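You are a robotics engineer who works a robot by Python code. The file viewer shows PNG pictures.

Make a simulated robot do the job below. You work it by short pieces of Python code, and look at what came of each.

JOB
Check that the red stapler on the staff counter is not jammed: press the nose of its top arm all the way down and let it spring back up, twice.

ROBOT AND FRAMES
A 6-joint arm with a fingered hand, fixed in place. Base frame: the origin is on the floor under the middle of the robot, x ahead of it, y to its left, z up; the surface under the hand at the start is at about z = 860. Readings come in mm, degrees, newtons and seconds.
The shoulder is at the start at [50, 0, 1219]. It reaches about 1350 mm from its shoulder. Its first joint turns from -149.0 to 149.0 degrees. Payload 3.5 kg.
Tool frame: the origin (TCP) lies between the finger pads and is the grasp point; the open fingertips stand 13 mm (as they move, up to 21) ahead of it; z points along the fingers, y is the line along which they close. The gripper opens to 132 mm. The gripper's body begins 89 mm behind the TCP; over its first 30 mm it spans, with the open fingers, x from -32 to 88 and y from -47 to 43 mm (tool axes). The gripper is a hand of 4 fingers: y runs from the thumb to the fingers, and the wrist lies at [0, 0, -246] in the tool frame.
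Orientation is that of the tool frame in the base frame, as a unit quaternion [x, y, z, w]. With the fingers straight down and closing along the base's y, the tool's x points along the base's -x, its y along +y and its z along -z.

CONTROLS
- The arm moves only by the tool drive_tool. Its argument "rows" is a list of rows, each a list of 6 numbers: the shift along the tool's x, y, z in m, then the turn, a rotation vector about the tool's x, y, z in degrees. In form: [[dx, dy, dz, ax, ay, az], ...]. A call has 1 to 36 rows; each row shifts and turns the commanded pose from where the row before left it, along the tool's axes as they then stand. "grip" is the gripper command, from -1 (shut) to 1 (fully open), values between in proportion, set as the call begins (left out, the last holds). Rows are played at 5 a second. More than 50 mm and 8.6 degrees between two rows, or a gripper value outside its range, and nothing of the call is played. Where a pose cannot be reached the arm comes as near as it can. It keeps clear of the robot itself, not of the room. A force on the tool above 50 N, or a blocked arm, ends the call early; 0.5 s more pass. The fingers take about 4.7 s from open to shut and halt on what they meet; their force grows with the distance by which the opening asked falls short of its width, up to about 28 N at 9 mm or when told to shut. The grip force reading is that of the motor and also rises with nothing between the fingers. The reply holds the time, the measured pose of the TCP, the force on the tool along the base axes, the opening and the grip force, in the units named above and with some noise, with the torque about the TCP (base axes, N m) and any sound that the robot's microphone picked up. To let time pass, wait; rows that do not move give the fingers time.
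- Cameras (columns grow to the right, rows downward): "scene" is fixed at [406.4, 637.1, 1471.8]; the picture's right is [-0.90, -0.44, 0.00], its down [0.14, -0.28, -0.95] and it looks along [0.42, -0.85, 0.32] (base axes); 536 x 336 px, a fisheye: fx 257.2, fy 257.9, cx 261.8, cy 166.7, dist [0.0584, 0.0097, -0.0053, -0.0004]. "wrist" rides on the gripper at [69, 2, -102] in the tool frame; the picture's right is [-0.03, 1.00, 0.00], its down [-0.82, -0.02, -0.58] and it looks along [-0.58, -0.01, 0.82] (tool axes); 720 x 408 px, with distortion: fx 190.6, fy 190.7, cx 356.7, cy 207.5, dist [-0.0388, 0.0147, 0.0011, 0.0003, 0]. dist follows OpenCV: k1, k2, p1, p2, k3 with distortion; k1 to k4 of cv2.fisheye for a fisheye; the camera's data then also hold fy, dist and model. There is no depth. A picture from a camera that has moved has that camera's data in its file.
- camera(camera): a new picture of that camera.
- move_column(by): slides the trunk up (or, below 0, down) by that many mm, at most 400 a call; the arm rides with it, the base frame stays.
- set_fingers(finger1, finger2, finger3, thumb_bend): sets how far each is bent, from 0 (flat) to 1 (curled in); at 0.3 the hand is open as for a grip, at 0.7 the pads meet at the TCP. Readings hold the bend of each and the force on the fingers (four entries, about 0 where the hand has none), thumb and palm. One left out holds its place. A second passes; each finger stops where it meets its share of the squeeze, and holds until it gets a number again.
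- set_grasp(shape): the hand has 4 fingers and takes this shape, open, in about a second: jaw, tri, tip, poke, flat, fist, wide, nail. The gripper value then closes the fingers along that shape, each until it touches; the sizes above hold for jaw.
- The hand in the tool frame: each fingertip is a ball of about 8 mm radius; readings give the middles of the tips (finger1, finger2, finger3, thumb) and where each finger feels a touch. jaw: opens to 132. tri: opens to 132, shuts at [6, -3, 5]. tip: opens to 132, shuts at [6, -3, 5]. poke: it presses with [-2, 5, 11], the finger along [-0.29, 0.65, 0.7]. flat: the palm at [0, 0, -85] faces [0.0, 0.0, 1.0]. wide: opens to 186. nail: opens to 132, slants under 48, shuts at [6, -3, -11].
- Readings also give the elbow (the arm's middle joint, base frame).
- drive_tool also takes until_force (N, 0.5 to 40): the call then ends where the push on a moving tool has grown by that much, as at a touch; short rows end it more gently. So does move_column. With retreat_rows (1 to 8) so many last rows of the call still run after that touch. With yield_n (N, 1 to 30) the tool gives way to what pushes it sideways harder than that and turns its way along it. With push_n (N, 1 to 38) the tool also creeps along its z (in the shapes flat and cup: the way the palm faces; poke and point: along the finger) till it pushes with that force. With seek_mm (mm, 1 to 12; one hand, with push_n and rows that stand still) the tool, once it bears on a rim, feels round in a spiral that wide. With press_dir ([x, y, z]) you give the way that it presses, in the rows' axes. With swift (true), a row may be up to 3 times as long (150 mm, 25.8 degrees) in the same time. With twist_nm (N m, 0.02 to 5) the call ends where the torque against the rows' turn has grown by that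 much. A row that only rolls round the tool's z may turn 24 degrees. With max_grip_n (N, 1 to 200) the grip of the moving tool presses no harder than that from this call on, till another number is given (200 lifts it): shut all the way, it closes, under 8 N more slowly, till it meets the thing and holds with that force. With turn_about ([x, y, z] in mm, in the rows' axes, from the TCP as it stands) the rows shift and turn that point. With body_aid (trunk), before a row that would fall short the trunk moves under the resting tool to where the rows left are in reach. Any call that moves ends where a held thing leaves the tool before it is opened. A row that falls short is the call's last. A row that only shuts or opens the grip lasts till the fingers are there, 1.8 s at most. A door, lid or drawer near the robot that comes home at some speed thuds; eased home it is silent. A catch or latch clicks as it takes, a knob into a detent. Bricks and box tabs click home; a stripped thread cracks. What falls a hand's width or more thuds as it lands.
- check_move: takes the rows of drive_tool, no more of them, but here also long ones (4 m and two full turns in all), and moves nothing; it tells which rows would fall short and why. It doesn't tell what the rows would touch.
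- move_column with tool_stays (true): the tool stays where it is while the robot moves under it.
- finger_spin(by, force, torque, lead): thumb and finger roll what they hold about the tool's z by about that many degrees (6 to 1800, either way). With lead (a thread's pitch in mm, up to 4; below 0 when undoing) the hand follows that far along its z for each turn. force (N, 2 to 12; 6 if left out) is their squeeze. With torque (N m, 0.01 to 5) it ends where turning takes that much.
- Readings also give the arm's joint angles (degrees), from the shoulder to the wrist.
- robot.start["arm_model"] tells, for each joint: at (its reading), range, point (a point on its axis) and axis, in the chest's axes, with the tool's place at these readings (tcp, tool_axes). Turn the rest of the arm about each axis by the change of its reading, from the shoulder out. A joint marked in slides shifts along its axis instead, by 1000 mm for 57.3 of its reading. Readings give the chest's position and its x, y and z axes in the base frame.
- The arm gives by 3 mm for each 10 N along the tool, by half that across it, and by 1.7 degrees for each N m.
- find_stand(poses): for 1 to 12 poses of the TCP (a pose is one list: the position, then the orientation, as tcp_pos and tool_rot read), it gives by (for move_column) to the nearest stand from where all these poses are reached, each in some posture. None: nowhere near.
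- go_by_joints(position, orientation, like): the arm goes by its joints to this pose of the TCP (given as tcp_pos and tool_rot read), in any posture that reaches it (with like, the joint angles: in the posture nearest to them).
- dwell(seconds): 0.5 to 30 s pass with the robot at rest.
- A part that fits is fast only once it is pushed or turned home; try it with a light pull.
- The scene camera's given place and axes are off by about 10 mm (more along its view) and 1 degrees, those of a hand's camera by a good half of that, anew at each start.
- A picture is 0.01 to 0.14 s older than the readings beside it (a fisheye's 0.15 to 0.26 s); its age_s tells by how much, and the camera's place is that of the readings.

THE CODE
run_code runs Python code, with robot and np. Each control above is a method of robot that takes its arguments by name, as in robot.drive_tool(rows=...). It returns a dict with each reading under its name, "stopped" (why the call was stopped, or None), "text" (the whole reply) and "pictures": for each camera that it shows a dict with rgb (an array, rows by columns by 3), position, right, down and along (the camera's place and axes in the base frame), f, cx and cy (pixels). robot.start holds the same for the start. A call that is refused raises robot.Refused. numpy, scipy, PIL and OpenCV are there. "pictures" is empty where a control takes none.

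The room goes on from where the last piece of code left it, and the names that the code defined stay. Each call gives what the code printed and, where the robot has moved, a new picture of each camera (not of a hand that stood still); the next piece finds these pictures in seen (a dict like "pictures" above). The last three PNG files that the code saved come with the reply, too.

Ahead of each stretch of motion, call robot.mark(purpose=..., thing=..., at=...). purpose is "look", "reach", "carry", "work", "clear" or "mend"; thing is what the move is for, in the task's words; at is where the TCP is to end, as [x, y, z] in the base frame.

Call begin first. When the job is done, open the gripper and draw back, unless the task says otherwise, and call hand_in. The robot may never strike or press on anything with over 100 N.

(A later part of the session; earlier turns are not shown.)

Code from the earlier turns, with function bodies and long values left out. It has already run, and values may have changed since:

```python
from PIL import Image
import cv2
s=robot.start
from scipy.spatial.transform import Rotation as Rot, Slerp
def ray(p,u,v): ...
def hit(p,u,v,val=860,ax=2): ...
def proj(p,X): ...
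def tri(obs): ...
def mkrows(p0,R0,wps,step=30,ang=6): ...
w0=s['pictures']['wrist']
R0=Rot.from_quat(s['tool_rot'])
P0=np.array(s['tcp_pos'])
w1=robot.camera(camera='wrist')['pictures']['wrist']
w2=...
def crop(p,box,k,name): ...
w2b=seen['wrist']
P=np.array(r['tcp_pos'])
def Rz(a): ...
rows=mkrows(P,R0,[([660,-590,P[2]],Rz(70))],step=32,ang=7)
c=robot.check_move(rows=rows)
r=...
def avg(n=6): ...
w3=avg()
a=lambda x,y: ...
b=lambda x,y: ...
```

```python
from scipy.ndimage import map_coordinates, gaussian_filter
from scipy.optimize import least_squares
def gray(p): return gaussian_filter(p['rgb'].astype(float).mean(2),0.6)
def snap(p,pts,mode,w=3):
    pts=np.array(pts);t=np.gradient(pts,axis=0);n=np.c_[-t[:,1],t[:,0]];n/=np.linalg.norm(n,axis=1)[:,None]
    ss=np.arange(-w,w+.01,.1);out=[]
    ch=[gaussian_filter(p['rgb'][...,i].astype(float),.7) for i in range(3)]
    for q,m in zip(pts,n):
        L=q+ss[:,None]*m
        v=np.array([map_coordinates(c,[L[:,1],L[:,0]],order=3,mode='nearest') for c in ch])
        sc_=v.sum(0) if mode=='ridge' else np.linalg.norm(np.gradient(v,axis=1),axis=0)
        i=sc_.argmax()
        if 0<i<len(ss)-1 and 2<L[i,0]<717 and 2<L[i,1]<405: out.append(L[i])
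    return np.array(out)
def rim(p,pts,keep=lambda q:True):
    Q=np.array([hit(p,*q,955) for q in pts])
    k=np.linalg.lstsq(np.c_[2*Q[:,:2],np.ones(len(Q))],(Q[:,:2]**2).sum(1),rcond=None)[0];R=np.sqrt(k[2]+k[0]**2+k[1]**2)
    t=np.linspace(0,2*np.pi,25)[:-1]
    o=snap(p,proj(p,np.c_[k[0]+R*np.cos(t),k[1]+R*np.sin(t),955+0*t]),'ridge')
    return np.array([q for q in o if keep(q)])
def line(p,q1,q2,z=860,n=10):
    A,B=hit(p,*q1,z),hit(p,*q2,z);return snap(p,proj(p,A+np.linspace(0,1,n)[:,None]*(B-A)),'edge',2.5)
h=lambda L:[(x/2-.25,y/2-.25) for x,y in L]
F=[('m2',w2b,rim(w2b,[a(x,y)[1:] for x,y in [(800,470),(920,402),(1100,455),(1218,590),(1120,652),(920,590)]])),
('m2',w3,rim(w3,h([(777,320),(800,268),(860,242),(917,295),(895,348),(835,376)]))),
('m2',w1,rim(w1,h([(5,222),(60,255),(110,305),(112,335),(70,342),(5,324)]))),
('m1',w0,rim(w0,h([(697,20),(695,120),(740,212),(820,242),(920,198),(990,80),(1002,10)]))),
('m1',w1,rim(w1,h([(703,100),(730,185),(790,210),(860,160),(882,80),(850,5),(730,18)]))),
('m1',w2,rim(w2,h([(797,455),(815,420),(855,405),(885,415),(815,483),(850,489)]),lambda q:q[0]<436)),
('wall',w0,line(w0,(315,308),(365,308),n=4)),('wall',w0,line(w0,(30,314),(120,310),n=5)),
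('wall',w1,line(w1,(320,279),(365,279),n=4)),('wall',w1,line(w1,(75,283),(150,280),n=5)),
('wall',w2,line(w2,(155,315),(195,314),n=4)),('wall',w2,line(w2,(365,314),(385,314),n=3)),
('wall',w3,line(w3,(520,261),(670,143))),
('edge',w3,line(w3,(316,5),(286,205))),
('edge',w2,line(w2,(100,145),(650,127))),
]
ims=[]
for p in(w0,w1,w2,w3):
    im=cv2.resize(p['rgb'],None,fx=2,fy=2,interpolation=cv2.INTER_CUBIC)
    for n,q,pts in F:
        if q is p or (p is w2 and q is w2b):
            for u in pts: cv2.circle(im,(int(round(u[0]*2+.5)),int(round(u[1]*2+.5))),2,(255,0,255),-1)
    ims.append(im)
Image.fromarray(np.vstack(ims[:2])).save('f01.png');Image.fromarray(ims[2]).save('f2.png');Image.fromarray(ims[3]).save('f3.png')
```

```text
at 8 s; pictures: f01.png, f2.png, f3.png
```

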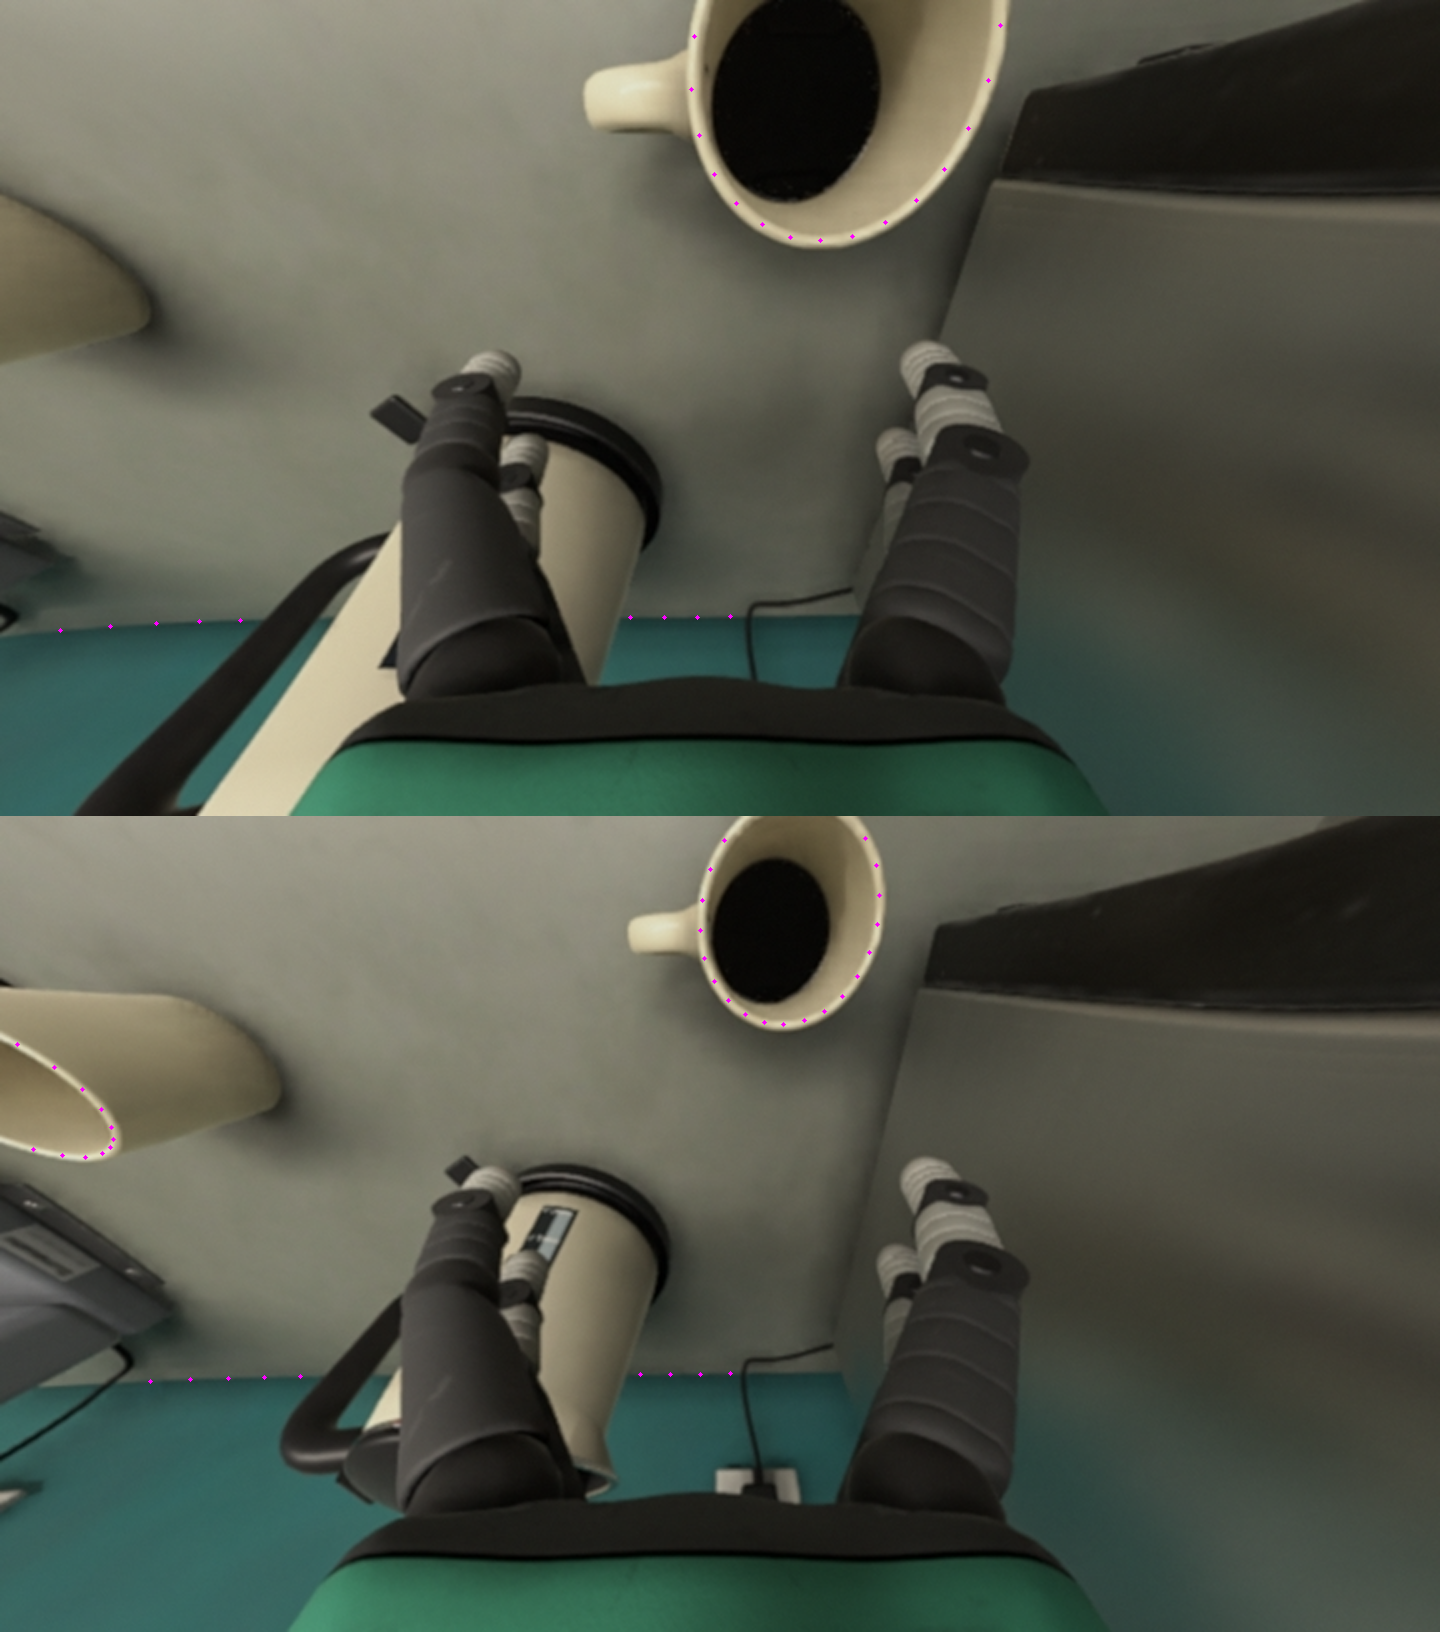

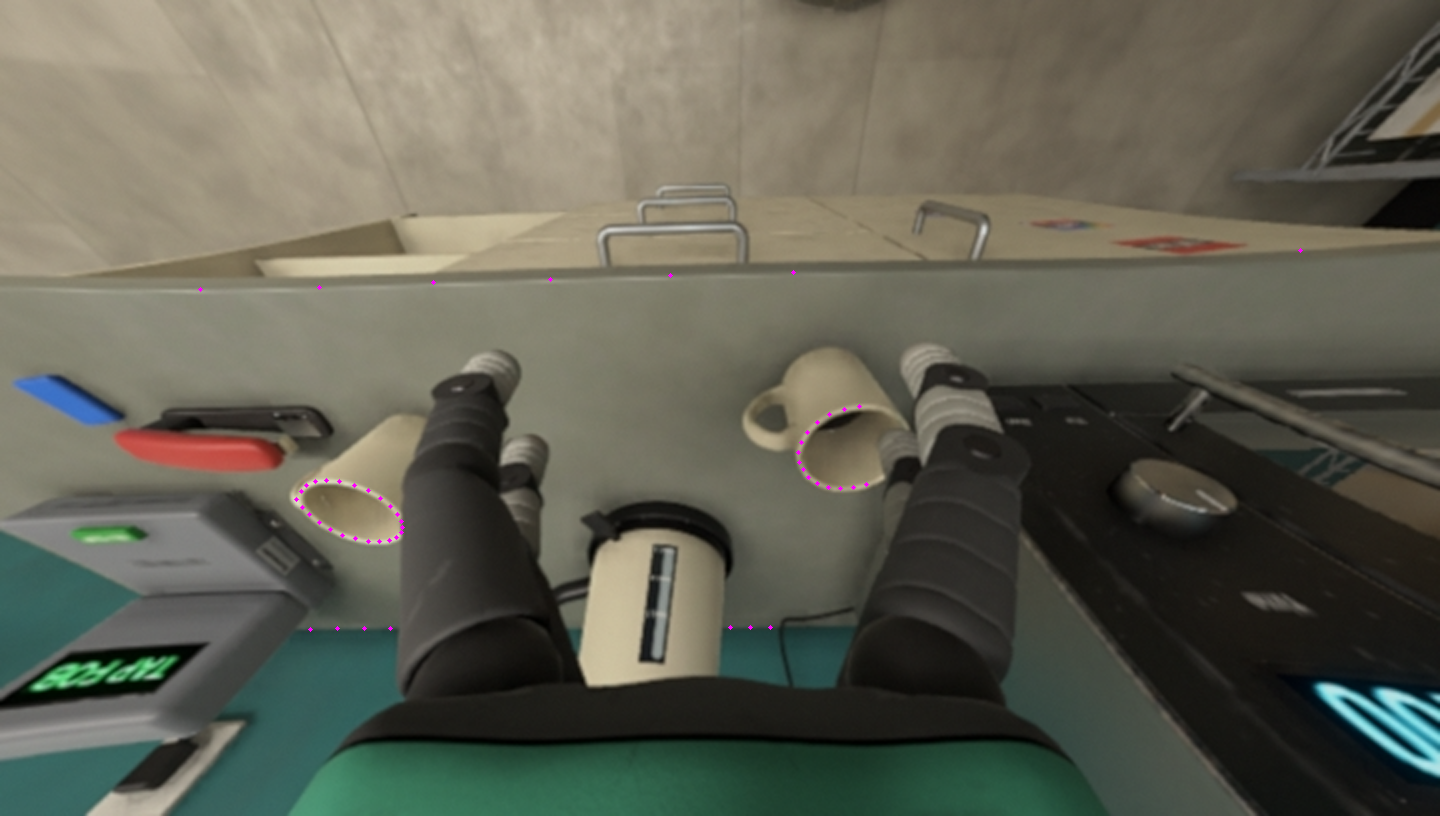

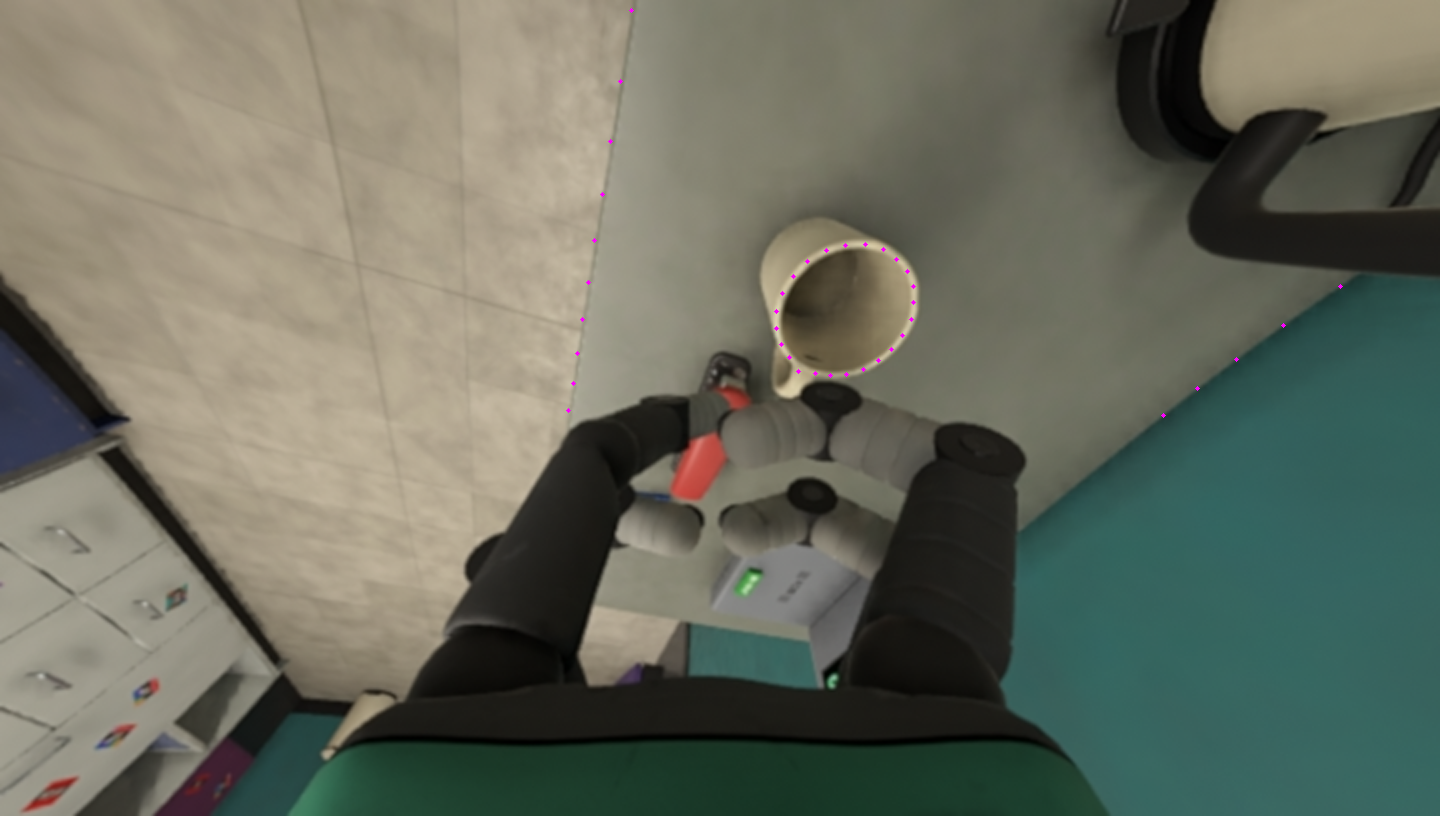

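```python
def cor(p,x):
    M=np.c_[p['right'],p['down'],p['along']];q=dict(p)
    q['position']=p['position']+M@x[:3];M2=M@Rot.from_rotvec(x[3:6],degrees=True).as_matrix()
    q['right'],q['down'],q['along']=M2.T;return q
tips=np.array(s['fingertips']);tipuv=np.array(h([(929,368),(899,449),(526,455),(494,375)]))
F[-1]=('edge',w2,F[-1][2][F[-1][2][:,0]<500])
pts=[[a(750,220),b(425,375)],[a(797,272),b(525,405)],[a(905,490),b(860,288)],[(w0,375.7,302.3),(w1,373,272.3),(w2,391.3,310.8)]]
def res(x,parts=False):
    out=[];zc=x[6]
    for n,p,U in F:
        q=cor(p,x)
        if n in('m1','m2'):
            cx,cy,z,R=x[10:14] if n=='m1' else x[14:18]
            Q=np.array([hit(q,*u,z) for u in U]);d=Q[:,:2]-[cx,cy];Q[:,:2]=[cx,cy]+d/np.linalg.norm(d,axis=1)[:,None]*R
            T=np.c_[-d[:,1],d[:,0],0*d[:,0]]*.01
        else:
            Q=np.array([hit(q,*u,zc) for u in U]);Q[:,0]=(x[7] if n=='wall' else x[8])+x[9]*Q[:,1]/1000;T=np.array([x[9]/1000,1,0])
        A=proj(q,Q);t=proj(q,Q+T)-A;t/=np.linalg.norm(t,axis=1)[:,None];e=U-A
        out.append((e[:,0]*t[:,1]-e[:,1]*t[:,0])/(1.2 if n=='edge' else .7))
    out.append(((proj(cor(w0,x),P0+R0.apply(tips))-tipuv)/1.0).ravel())
    for o in pts:
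        o=[(cor(p,x),u,v) for p,u,v in o];X=tri(o)[0];out.append(np.array([proj(p,X)[0]-[u,v] for p,u,v in o]).ravel()/.8)
    out.append(np.r_[x[:3]/5,x[3:6]/.6,(zc-860)/4])
    return out if parts else np.concatenate(out)
x0=np.r_[np.zeros(6),860,1110,580,0,680,-165,955,38,730,-565,950,38]
f=least_squares(res,x0,loss='soft_l1');X=f.x
np.set_printoptions(precision=2);print(X);print([round(float(np.sqrt((e**2).mean())),2) for e in res(X,True)])
print(np.sqrt(np.diag(np.linalg.inv(f.jac.T@f.jac))))
np.set_printoptions(precision=1)
W2,W3=cor(w2b,X),cor(w3,X)
A_=lambda x,y:(W2,)+a(x,y)[1:];B_=lambda x,y:(W3,)+b(x,y)[1:]
for n,o in dict(mag_l=[A_(750,220),B_(425,375)],mag_r=[A_(797,272),B_(525,405)],nose_tip=[A_(728,280),B_(470,432)],rear=[A_(85,262),B_(225,995)],base_front=[A_(895,155),B_(480,272)],handle=[A_(775,470),B_(745,475)]).items(): print(n,*tri(o))
for z in (905,915,922):
    print(z,[hit(*B_(x,y),z) for x,y in [(555,505),(370,445),(435,800),(205,780),(300,995),(152,950)]])
    print(z,[hit(*A_(x,y),z) for x,y in [(620,232),(620,272),(690,357),(400,218),(450,368)]])
print([hit(*B_(x,y),866) for x,y in [(355,290),(555,335),(295,455),(160,830)]])
```

```text
[   2.19   -3.51  -12.31    0.05    0.33   -0.29  857.64 1126.47  571.13    1.1   667.99 -161.95  954.06   38.16  729.75 -562.63  953.35   38.13]
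[0.58, 0.7, 0.19, 1.29, 1.69, 0.46, 0.29, 1.21, 0.14, 0.32, 0.14, 0.11, 0.48, 0.21, 0.72, 0.84, 0.25, 0.09, 0.06, 0.65, 1.04]
[0.46 0.47 0.77 0.09 0.09 0.06 1.95 3.88 1.49 2.67 0.56 0.45 0.95 0.21 0.57 0.6  0.94 0.17]
mag_l [ 692.1 -650.1  893.3] [array([-0.2, -0.1]), array([ 0.3, -0. ])]
mag_r [ 709.  -650.9  892.1] [array([0.1, 0.1]), array([-0.1,  0. ])]
nose_tip [ 700.5 -651.6  903.7] [array([-0.6, -0.4]), array([ 0.7, -0.1])]
rear [ 700.3 -795.7  895.1] [array([1.4, 0.3]), array([-0.6,  0.2])]
base_front [ 698.8 -645.4  861.8] [array([1.1, 0.7]), array([-1.2,  0.2])]
handle [ 729.8 -629.6  935.1] [array([0.3, 0.2]), array([-0.3,  0. ])]
905 [array([ 716.8, -659.7,  905. ]), array([ 685.4, -658.7,  905. ]), array([ 720. , -724.3,  905. ]), array([ 680.1, -732.9,  905. ]), array([ 712.5, -779.6,  905. ]), array([ 682.3, -776.9,  905. ])]
905 [array([ 686.3, -662.9,  905. ]), array([ 697.5, -671.1,  905. ]), array([ 723.2, -673.8,  905. ]), array([ 681.4, -705.6,  905. ]), array([ 725.2, -730.4,  905. ])]
915 [array([ 713.6, -654. ,  915. ]), array([ 683.4, -653. ,  915. ]), array([ 716.7, -716. ,  915. ]), array([ 678.3, -724.3,  915. ]), array([ 709.4, -769.1,  915. ]), array([ 680.4, -766.5,  915. ])]
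915 [array([ 678.6, -647. ,  915. ]), array([ 689.4, -654.9,  915. ]), array([ 714.1, -657.5,  915. ]), array([ 673.9, -688. ,  915. ]), array([ 716. , -711.8,  915. ])]
922 [array([ 711.3, -650. ,  922. ]), array([ 682., -649.,  922.]), array([ 714.3, -710.2,  922. ]), array([ 677.1, -718.3,  922. ]), array([ 707.3, -761.8,  922. ]), array([ 679.1, -759.3,  922. ])]
922 [array([ 673.2, -635.9,  922. ]), array([ 683.7, -643.6,  922. ]), array([ 707.7, -646.1,  922. ]), array([ 668.7, -675.7,  922. ]), array([ 709.6, -698.8,  922. ])]
[array([ 680.7, -652.6,  866. ]), array([ 716.1, -649.6,  866. ]), array([ 681. , -687.1,  866. ]), array([ 681.9, -782.5,  866. ])]
at 8 s; pictures: none, as the robot has not moved
```

```python
P3=np.array(r['tcp_pos']);R3=Rot.from_quat(r['tool_rot'])
T3=dict(W3);T3['position']=R3.inv().apply(W3['position']-P3)
for k in('right','down','along'):T3[k]=R3.inv().apply(W3[k])
print('cam',T3['position'],proj(T3,r['fingertips']))
print('f1 dist',hit(T3,415,197,28,0),'f1 mid',hit(T3,488,221,30,0),'f2 dist',hit(T3,406,246,-8,0))
def chain(ps,rs):
    return [(np.array(p)+(np.array(q)-np.array(p))*t,r1+(r2-r1)*t) for p,q,r1,r2 in zip(ps,ps[1:],rs,rs[1:]) for t in np.linspace(0,1,6)]
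d=hit(T3,415,197,28,0);m=hit(T3,488,221,30,0)
fing=[]
for sx,sy in[(1,1),(-1,1),(-1,-1)]: fing+=chain([(18*sx,11*sy,-33),(18*sx,d[1]*sy,d[2]),(18*sx,m[1]*sy,m[2]),(18*sx,32*sy,-88)],[9,11,14,15])
thumb=chain([(0,0,6.4),(7,-16,-11),(14,-42,-38),(18,-32,-88)],[8,11,15,15])
body=[(np.array([x,y,-99.]),10) for x in(-22,0,25,50,78) for y in(-37,0,33)]
t=np.linspace(0,2*np.pi,60)
mug=np.array([(730+41*np.cos(u),-563+41*np.sin(u),z) for u in t for z in range(865,956,10)]+[(730+dx,-603-33*np.cos(u)**.6,910+35*np.sin(u)) for dx in(-7,0,7) for u in np.linspace(-1.57,1.57,30)])
def clr(R,c,obs,parts):
    p=c+[0,0,8]-R.apply([0,0,6.4])
    return min(np.linalg.norm(obs-(p+R.apply(q)),axis=1).min()-rr for q,rr in parts)
def Rl(a,ly,lx): return Rot.from_rotvec([ly,lx,0],degrees=True)*Rz(a)   # ly: wrist toward -y, lx: wrist toward +x
stp=np.array([(699+dx,y,892+(-664-y)*.08+4) for dx in(-12,0,12) for y in range(-790,-670,5)])
for a_ in(70,90,110,130):
  for ly in(0,15,25):
    print(a_,ly,[(lx,round(min(clr(Rl(a_,ly,lx),np.array([699,-665,z]),mug,fing+thumb+body) for z in(890,900,915))),round(clr(Rl(a_,ly,lx),np.array([699,-665,892]),stp,fing)),np.round(Rl(a_,ly,lx).inv().apply([0,0,-1]),2).tolist()) for lx in(-10,0,10)])
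```

```text
cam [  78.4    2.1 -108.7] [[376.3 219.1]
 [372.3 264.2]
 [338.5 265.7]
 [355.6 204.8]]
f1 dist [ 28.   30.3 -28.7] f1 mid [ 30.   53.8 -50.6] f2 dist [ -8.   30.8 -27.4]
70 0 [(-10, -1, 25, [0.06, -0.16, 0.98]), (0, -4, 27, [0.0, 0.0, 1.0]), (10, -8, 29, [-0.06, 0.16, 0.98])]
70 15 [(-10, 11, 17, [-0.18, -0.25, 0.95]), (0, 7, 19, [-0.24, -0.09, 0.97]), (10, 5, 21, [-0.3, 0.07, 0.95])]
70 25 [(-10, 18, 11, [-0.34, -0.3, 0.89]), (0, 15, 12, [-0.4, -0.14, 0.91]), (10, 12, 14, [-0.45, 0.01, 0.89])]
90 0 [(-10, 6, 28, [0.0, -0.17, 0.98]), (0, 4, 30, [0.0, 0.0, 1.0]), (10, 2, 28, [-0.0, 0.17, 0.98])]
90 15 [(-10, 16, 22, [-0.26, -0.17, 0.95]), (0, 14, 24, [-0.26, -0.0, 0.97]), (10, 12, 22, [-0.26, 0.17, 0.95])]
90 25 [(-10, 23, 17, [-0.42, -0.17, 0.89]), (0, 21, 19, [-0.42, -0.0, 0.91]), (10, 18, 17, [-0.42, 0.17, 0.89])]
110 0 [(-10, 15, 29, [-0.06, -0.16, 0.98]), (0, 13, 27, [0.0, 0.0, 1.0]), (10, 11, 25, [0.06, 0.16, 0.98])]
110 15 [(-10, 25, 21, [-0.3, -0.07, 0.95]), (0, 23, 19, [-0.24, 0.09, 0.97]), (10, 21, 17, [-0.18, 0.25, 0.95])]
110 25 [(-10, 30, 14, [-0.45, -0.01, 0.89]), (0, 29, 12, [-0.4, 0.14, 0.91]), (10, 27, 11, [-0.34, 0.3, 0.89])]
130 0 [(-10, 21, 27, [-0.11, -0.13, 0.98]), (0, 18, 25, [0.0, 0.0, 1.0]), (10, 17, 23, [0.11, 0.13, 0.98])]
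130 15 [(-10, 28, 17, [-0.31, 0.03, 0.95]), (0, 26, 15, [-0.2, 0.17, 0.97]), (10, 23, 13, [-0.09, 0.3, 0.95])]
130 25 [(-10, 29, 9, [-0.43, 0.14, 0.89]), (0, 28, 7, [-0.32, 0.27, 0.91]), (10, 25, 5, [-0.21, 0.4, 0.89])]
at 8 s; pictures: none, as the robot has not moved
```

```python
RP=Rl(110,15,0);tipT=np.array([-0.1,0.1,6.4])
zw=P3[2]+246.3
goal=np.array([699,-665,0.])-RP.apply(tipT)
sl=Slerp([0,1],Rot.concatenate([R3,RP]));wps=[]
for u in np.linspace(0,1,7)[1:]:
    Q=sl(u);q=P3+(goal-P3)*u;q[2]=zw+246.3*Q.apply([0,0,1])[2];wps.append((q,Q))
rows=mkrows(P3,R3,wps,step=45,ang=8.4)
c=robot.check_move(rows=rows);print(c['text'])
def tip(r): return np.array(r['tcp_pos'])+Rot.from_quat(r['tool_rot']).apply(r['fingertips'][3])
if 'every row is in reach' in c['text']:
    robot.mark(purpose="reach",thing="nose of the red stapler's top arm",at=[float(goal[0]),float(goal[1]),955])
    r=robot.drive_tool(rows=rows);print(r['tcp_pos'],tip(r),r['stopped'])
    w4=avg(3)
    if not r['stopped'] and np.linalg.norm(tip(r)[:2]-[699,-665])<4:
        r=robot.move_column(by=955-r['tcp_pos'][2]);print(r['text'],tip(r))
        w5=avg()
        crop(w4,(290,130,450,270),7,'c4.png');crop(w5,(270,110,470,290),6,'c5.png')
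```

```text
every row is in reach
fingertips at the last pose, as now bent (base frame): [[715.0, -663.0, 1094.0], [703.0, -695.0, 1086.0], [682.0, -688.0, 1088.0], [699.0, -665.0, 1053.0]]
[698.6, -664.5, 1060.3] [ 698.6 -663.  1054.1] None
t: 10.7
tcp_pos: [697.5, -666.5, 951.8]
tool_rot: [0.811, 0.57, 0.074, -0.107]
contact_force: [-0.8, -0.7, -0.4]
moment: [0.02, 0.0, 0.0]
opening: 0.1
grasp_force: 0.0
shape: poke
bend: [0.81, 0.81, 0.81, 0.31]
finger forces: [0.0, 0.0, 0.1, 0.1, 0.0, 0.0]
fingertips: [[18.0, 11.1, -33.2], [-18.4, 10.2, -32.4], [-18.0, -10.7, -33.5], [-0.1, 0.1, 6.4]]
joint angles: [48.3, 0.0, 14.2, 14.2, 9.9, -101.2, -27.6]
elbow: [632.0, -655.8, 1192.4]
trunk travel left (down, up): [-857.0, 113.0]
chest position: [1.0, -1.3, 1190.4]
chest axes: [[1.0, 0.0, -0.0001], [0.0, 1.0, 0.0001], [0.0001, -0.0001, 1.0]] [ 697.5 -665.   945.6]
at 11 s; pictures: scene, wrist, c4.png, c5.png
```

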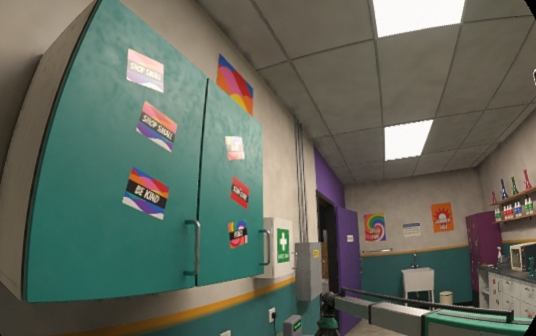

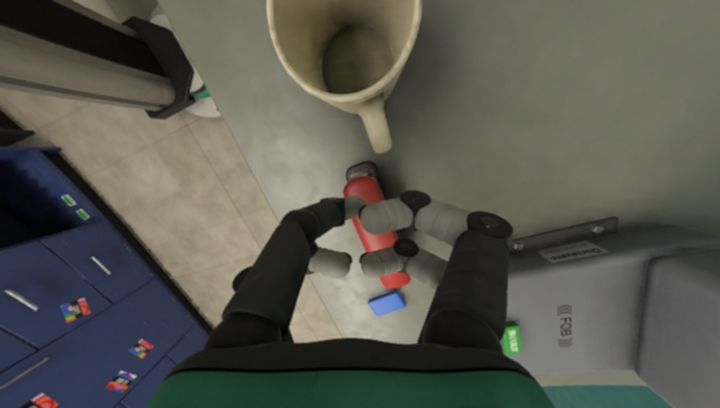

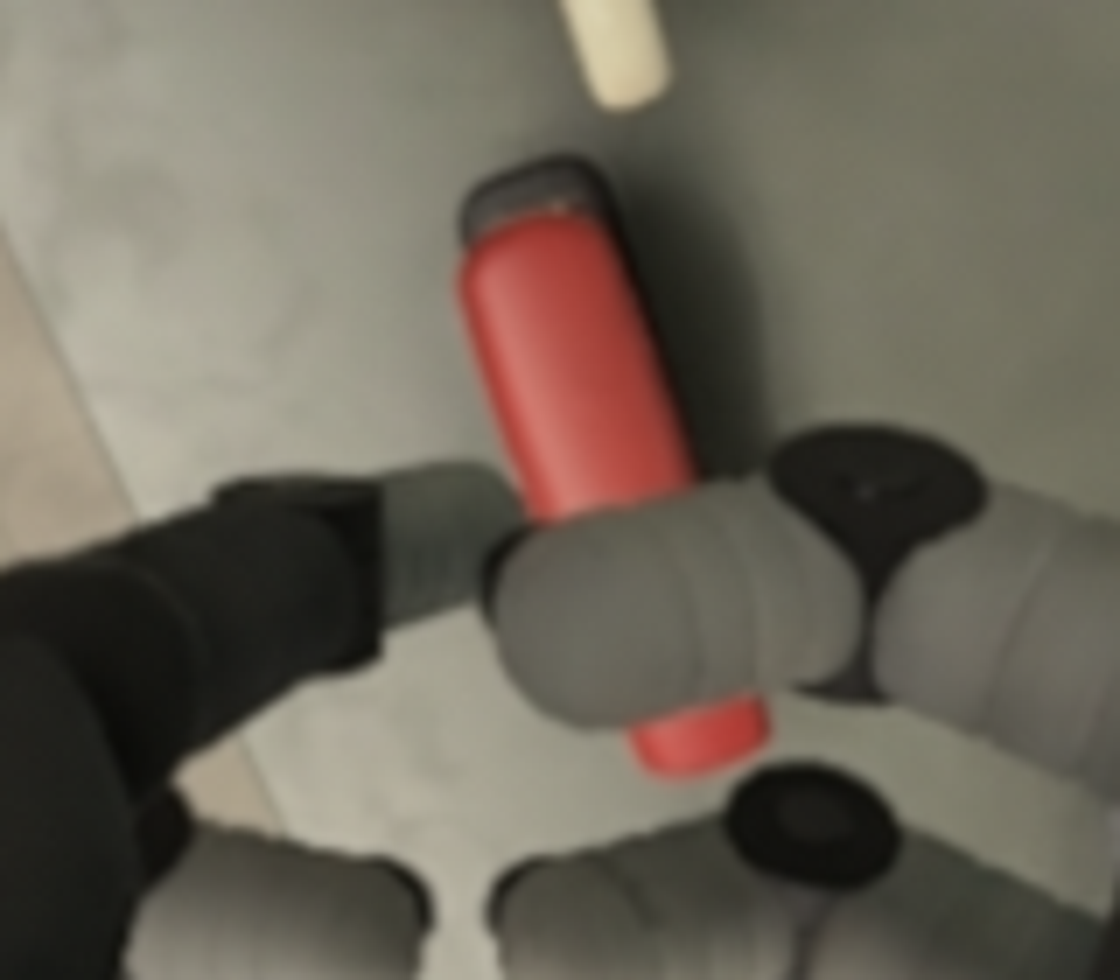

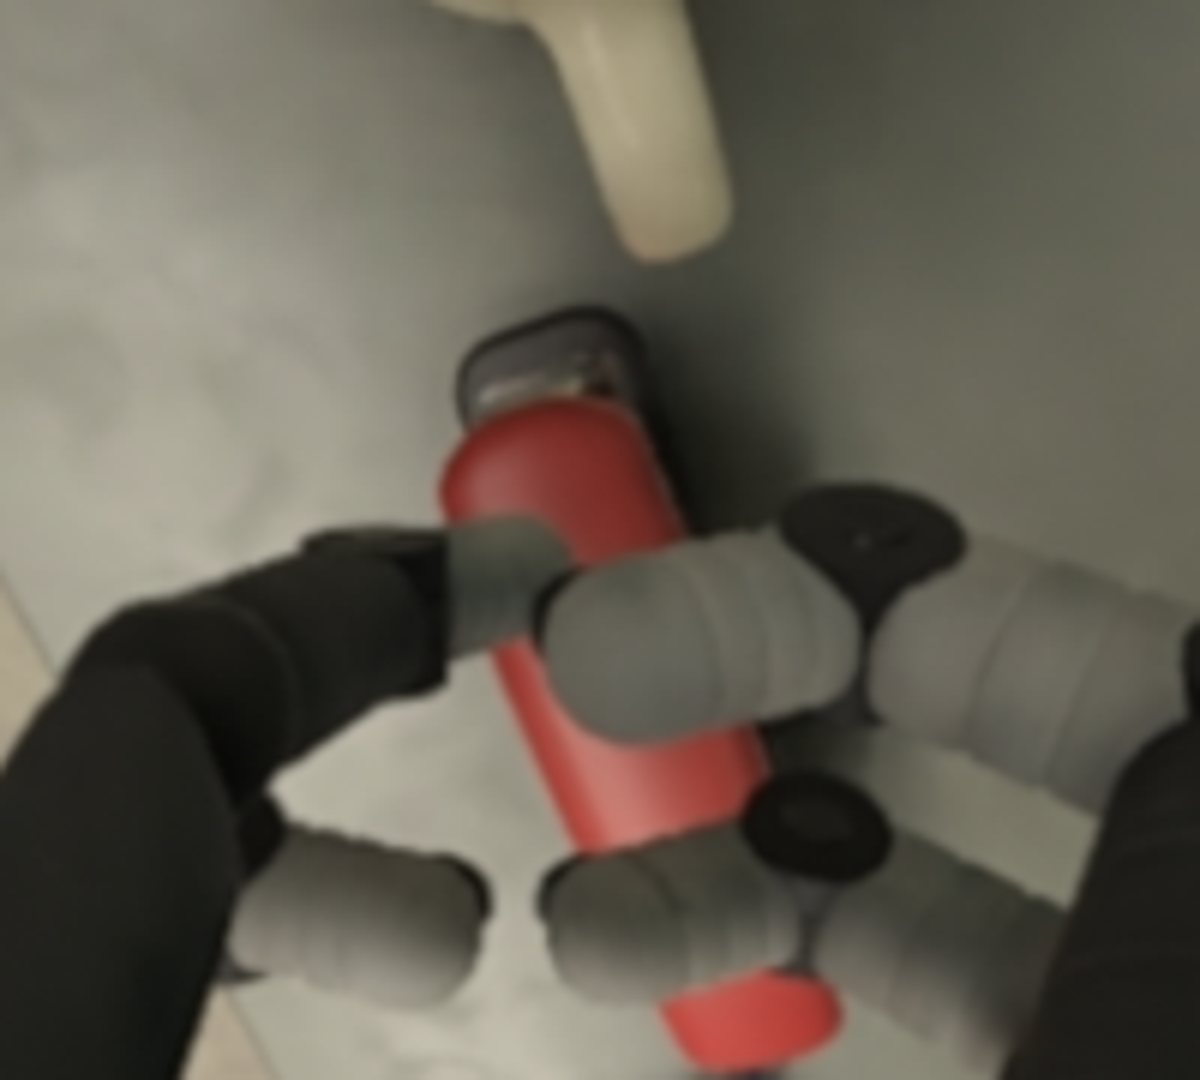

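```python
W4,W5=cor(w4,X),cor(w5,X)
C_=lambda x,y:(W4,290+x/7-.5,130+y/7-.5);D_=lambda x,y:(W5,270+x/6-.5,110+y/6-.5)
print('nose',tri([A_(728,280),B_(470,432),C_(525,217),D_(535,406)]))
print('base',tri([A_(895,155),B_(480,272),C_(520,166),D_(530,320)]))
for z in(903,910):
    print(z,[hit(*C_(x,y),z) for x,y in[(458,290),(615,250),(487,400),(660,370),(525,505),(697,478)]])
    print(z,[hit(*D_(x,y),z) for x,y in[(440,495),(640,437),(492,655),(685,535),(575,845),(768,770)]])
im=cv2.resize(w5['rgb'][110:290,270:470],None,fx=6,fy=6,interpolation=cv2.INTER_CUBIC)
tp=tip(r)
for z in(tp[2],915):
    u=proj(W5,[tp[0],tp[1],z])[0];cv2.circle(im,(int((u[0]+.5-270)*6),int((u[1]+.5-110)*6)),5,(0,255,0),-1)
Image.fromarray(im).save('c5.png')
print(W4['position'],W5['position'])
```

```text
nose (array([ 702. , -654.9,  900.7]), [array([-0.2, -0.8]), array([0.8, 0.9]), array([ 0.3, -0.4]), array([-1.1, -0.2])])
base (array([ 700.3, -647.5,  859.1]), [array([1.6, 0.6]), array([-0.8,  0.8]), array([-0.1, -0.4]), array([-0.7,  0.6])])
903 [array([ 683.3, -664.6,  903. ]), array([ 717. , -667.5,  903. ]), array([ 681. , -689.1,  903. ]), array([ 718.2, -694.7,  903. ]), array([ 680.9, -714.5,  903. ]), array([ 718.7, -720.3,  903. ])]
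903 [array([ 684.1, -663.5,  903. ]), array([ 716.9, -664.8,  903. ]), array([ 682.2, -692.1,  903. ]), array([ 718.7, -682. ,  903. ]), array([ 683.2, -731.2,  903. ]), array([ 719.6, -726.5,  903. ])]
910 [array([ 684.4, -663.6,  910. ]), array([ 717.3, -666.4,  910. ]), array([ 682.2, -687.5,  910. ]), array([ 718.5, -693. ,  910. ]), array([ 682. , -712.2,  910. ]), array([ 718.9, -717.9,  910. ])]
910 [array([ 685.9, -661.9,  910. ]), array([ 717.4, -663.1,  910. ]), array([ 684.1, -689.4,  910. ]), array([ 719.1, -679.7,  910. ]), array([ 685.1, -726.9,  910. ]), array([ 720. , -722.4,  910. ])]
[ 728.1 -625.1 1182.8] [ 729.4 -624.6 1075.2]
at 11 s; pictures: c5.png
```

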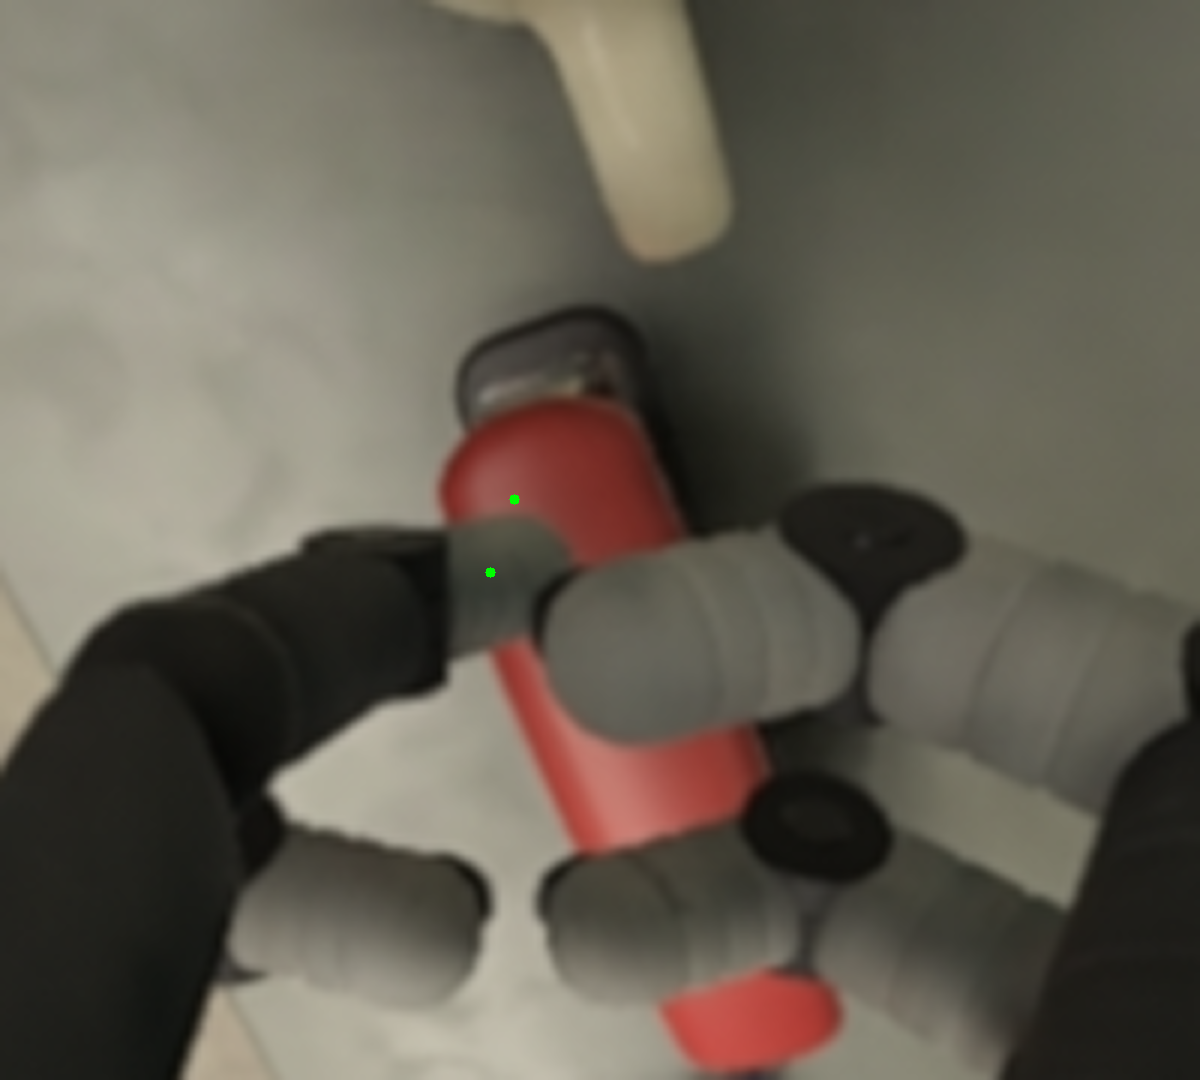

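```python
robot.mark(purpose="reach",thing="nose of the red stapler's top arm",at=[700.5,-671,952])
r=robot.drive_tool(rows=[[float(v) for v in RP.inv().apply([.002,-.005,0])]+[0,0,0]]);print(tip(r))
robot.mark(purpose="work",thing="nose of the red stapler's top arm",at=[700.5,-671,900])
r=robot.move_column(by=-50,until_force=10);print(r['text'],tip(r))
w6=avg(3);crop(w6,(270,110,470,290),6,'c6.png')
```

```text
[ 700.1 -670.8  947.1]
t: 14.2
tcp_pos: [698.5, -670.0, 916.5]
tool_rot: [0.811, 0.57, 0.074, -0.107]
contact_force: [-0.4, 2.1, 5.0]
moment: [0.01, 0.0, -0.03]
opening: 0.1
grasp_force: 0.1
shape: poke
bend: [0.81, 0.81, 0.81, 0.3]
finger forces: [0.0, 0.0, 0.0, 0.0, 4.5, 0.0]
fingertips: [[18.0, 11.1, -33.2], [-18.4, 10.2, -32.4], [-18.0, -10.7, -33.5], [0.3, 1.1, 5.4]]
touch: [-, -, -, [-3.0, 1.1, 13.4]]
joint angles: [48.5, 0.0, 14.3, 14.3, 9.9, -101.3, -27.8]
elbow: [635.1, -660.8, 1153.3]
trunk travel left (down, up): [-818.0, 152.0]
chest position: [0.2, 1.4, 1152.9]
chest axes: [[1.0, 0.0, 0.0006], [0.0, 1.0, -0.0006], [-0.0006, 0.0006, 1.0]]
heard: thud
stopped: the force on the tool changed by as much as was asked; the commanded pose is now the measured one [ 699.6 -668.7  911.3]
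at 14 s; pictures: scene, wrist, c6.png
```

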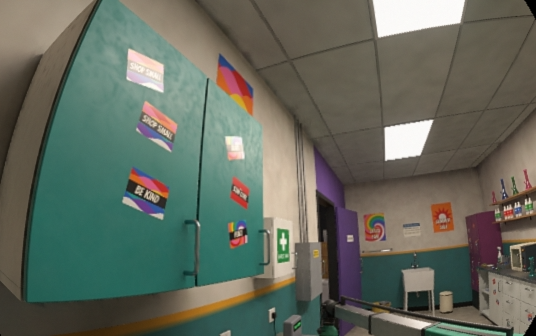

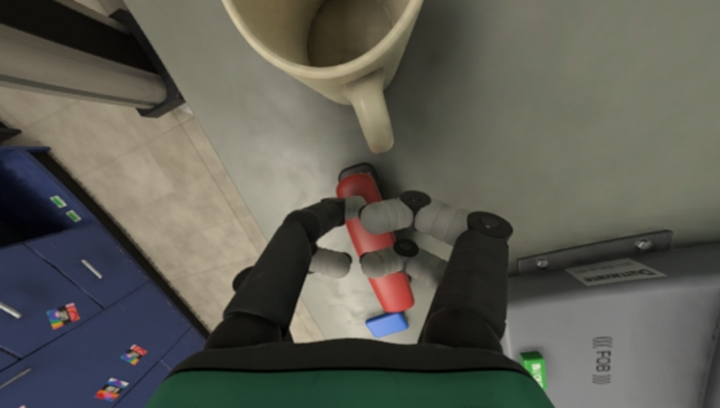

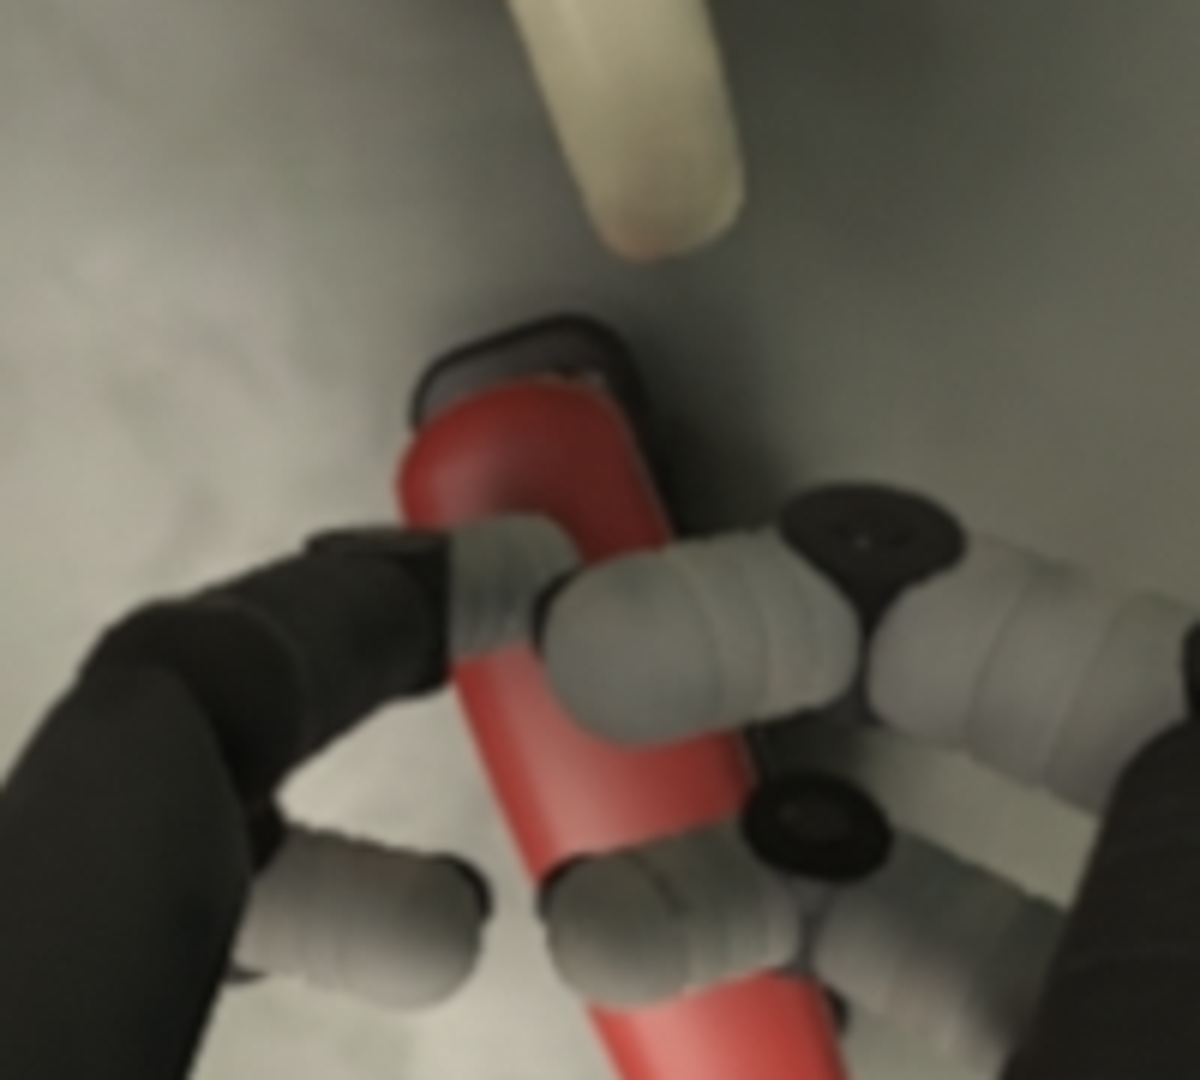

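```python
log=[]
def rep(r):
    print(r['t'],'tcp',r['tcp_pos'],'tip',tip(r),'F',r['contact_force'],'ff',r['finger forces'],'th',r['fingertips'][3],r['trunk travel left (down, up)'],r.get('heard'),r['stopped'])
for i in range(5):
    r=robot.move_column(by=-5);rep(r)
    if r['stopped'] or r['contact_force'][2]>16 or max(r['finger forces'][:3])>1: break
w7=avg(3);crop(w7,(270,110,470,290),6,'c7.png')
```

```text
14.8 tcp [697.1, -667.3, 913.4] tip [ 699.  -667.7  910.4] F [-3.8, 4.0, 24.3] ff [0.1, 0.0, 0.0, 0.0, 24.9, 0.1] th [-0.4, 2.2, 2.8] [-813.0, 157.0] None None
at 15 s; pictures: scene, wrist, c7.png
```

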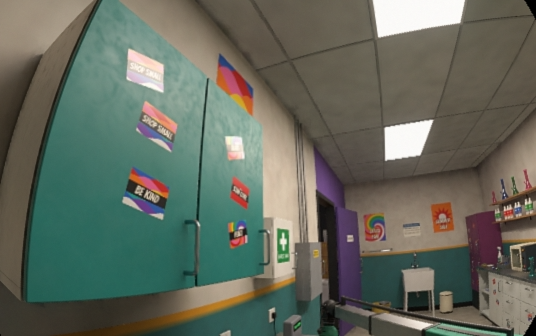

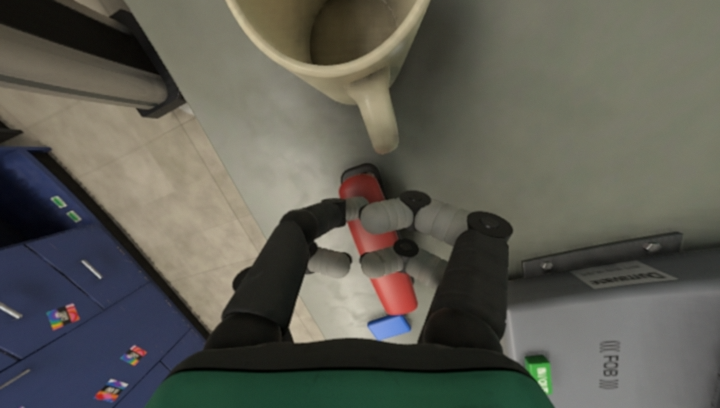

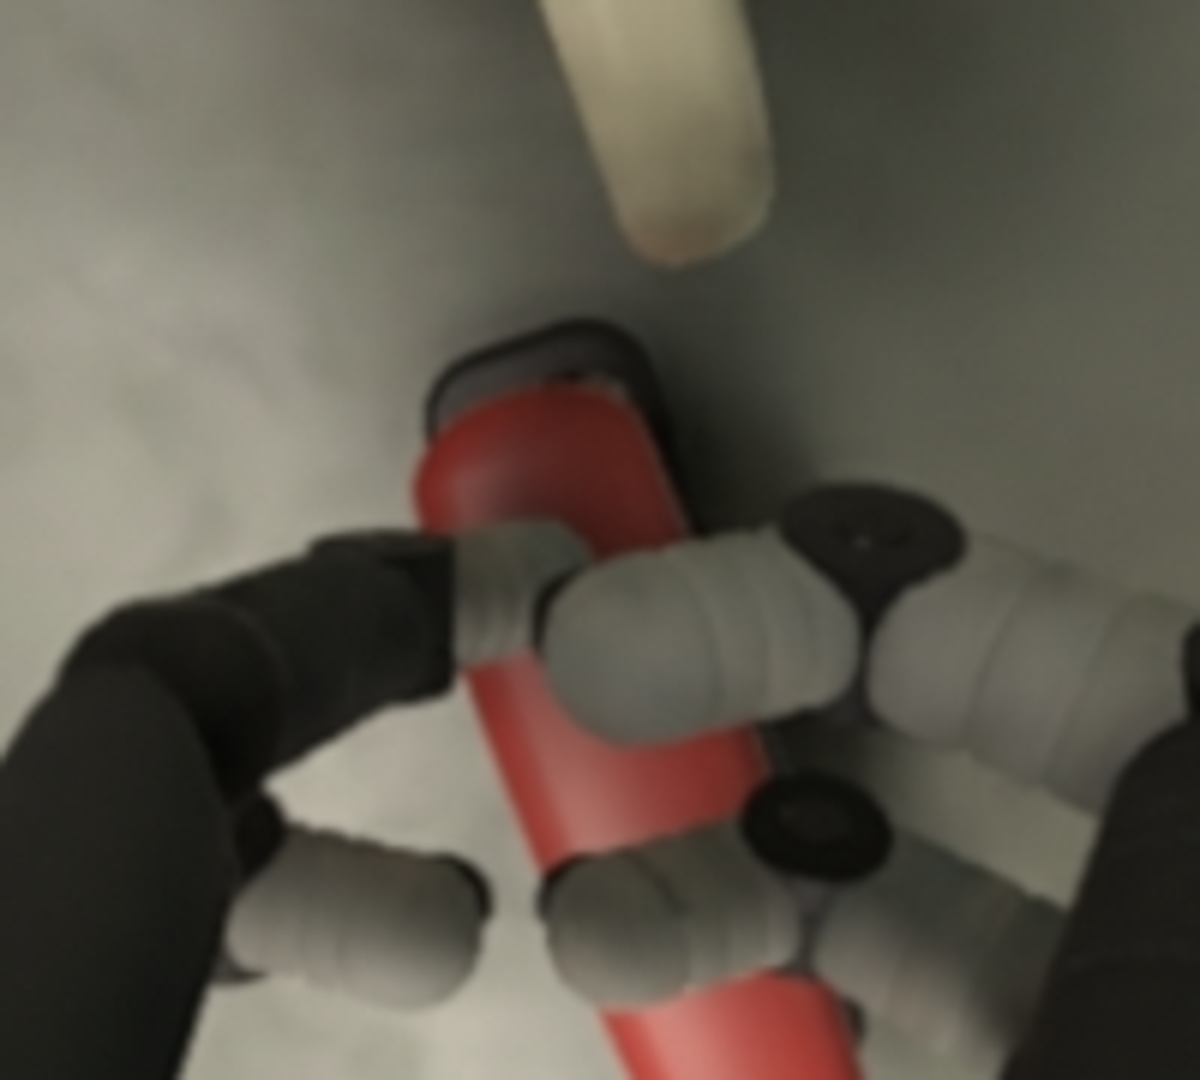

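```python
W6,W7=cor(w6,X),cor(w7,X)
E_=lambda x,y:(W7,270+x/6-.5,110+y/6-.5)
for z in(880,885,890,895,903):
    print(z,[hit(*E_(x,y),z)[:2] for x,y in[(520,388),(415,490),(645,425),(470,680),(692,535),(543,860),(768,770)]])
print('base',hit(*E_(520,332),859.1),hit(*D_(530,320),859.1))
print('mag',tri([A_(797,272),B_(525,405),D_(582,376)]))
# top-down rectified views at the cap's height
def rect(p,z):
    xs,ys=np.meshgrid(np.arange(665,735,.2),np.arange(-635,-745,-.2))
    U=proj(p,np.c_[xs.ravel(),ys.ravel(),z(ys.ravel())]).astype(np.float32)
    return cv2.remap(p['rgb'],U[:,0].reshape(xs.shape),U[:,1].reshape(xs.shape),cv2.INTER_CUBIC)
L=[rect(W4,lambda y:903+0*y),rect(W5,lambda y:903+0*y)]+[rect(W7,lambda y:903-d*(y+780)/125) for d in(0,10,20)]
Image.fromarray(np.hstack(L)).save('rect.png')
# rest height of the top, from its far silhouette in the side view
print([hit(*A_(690,357),x,0) for x in(705,710,714)], 'anvil',tri([A_(730,140),B_(352,400)]))
```

```text
880 [array([ 702.6, -652.1]), array([ 683., -661.]), array([ 717.4, -662.6]), array([ 679.8, -691.9]), array([ 718.8, -680.1]), array([ 679.5, -725.9]), array([ 718.6, -720.3])]
885 [array([ 703.4, -651.3]), array([ 684.5, -660. ]), array([ 717.7, -661.5]), array([ 681.3, -689.8]), array([ 719. , -678.4]), array([ 681. , -722.7]), array([ 718.9, -717.4])]
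890 [array([ 704.2, -650.5]), array([ 685.9, -658.9]), array([ 718. , -660.4]), array([ 682.8, -687.8]), array([ 719.3, -676.8]), array([ 682.6, -719.6]), array([ 719.2, -714.4])]
895 [array([ 705. , -649.8]), array([ 687.3, -657.9]), array([ 718.3, -659.3]), array([ 684.3, -685.8]), array([ 719.6, -675.1]), array([ 684.1, -716.5]), array([ 719.5, -711.5])]
903 [array([ 706.3, -648.5]), array([ 689.6, -656.2]), array([ 718.8, -657.5]), array([ 686.8, -682.5]), array([ 720. , -672.4]), array([ 686.5, -711.5]), array([ 719.9, -706.8])]
base [ 702.3 -647.1  859.1] [ 701.2 -647.1  859.1]
mag (array([ 710.3, -654. ,  889.4]), [array([ 0.3, -0.3]), array([-0.1,  1. ]), array([-0.3, -1.2])])
[array([ 705. , -641.2,  925. ]), array([ 710. , -650.2,  919.5]), array([ 714. , -657.3,  915.1])] anvil (array([ 685.8, -670.6,  871.1]), [array([0.3, 0.2]), array([-0.2,  0.1])])
at 15 s; pictures: rect.png
```

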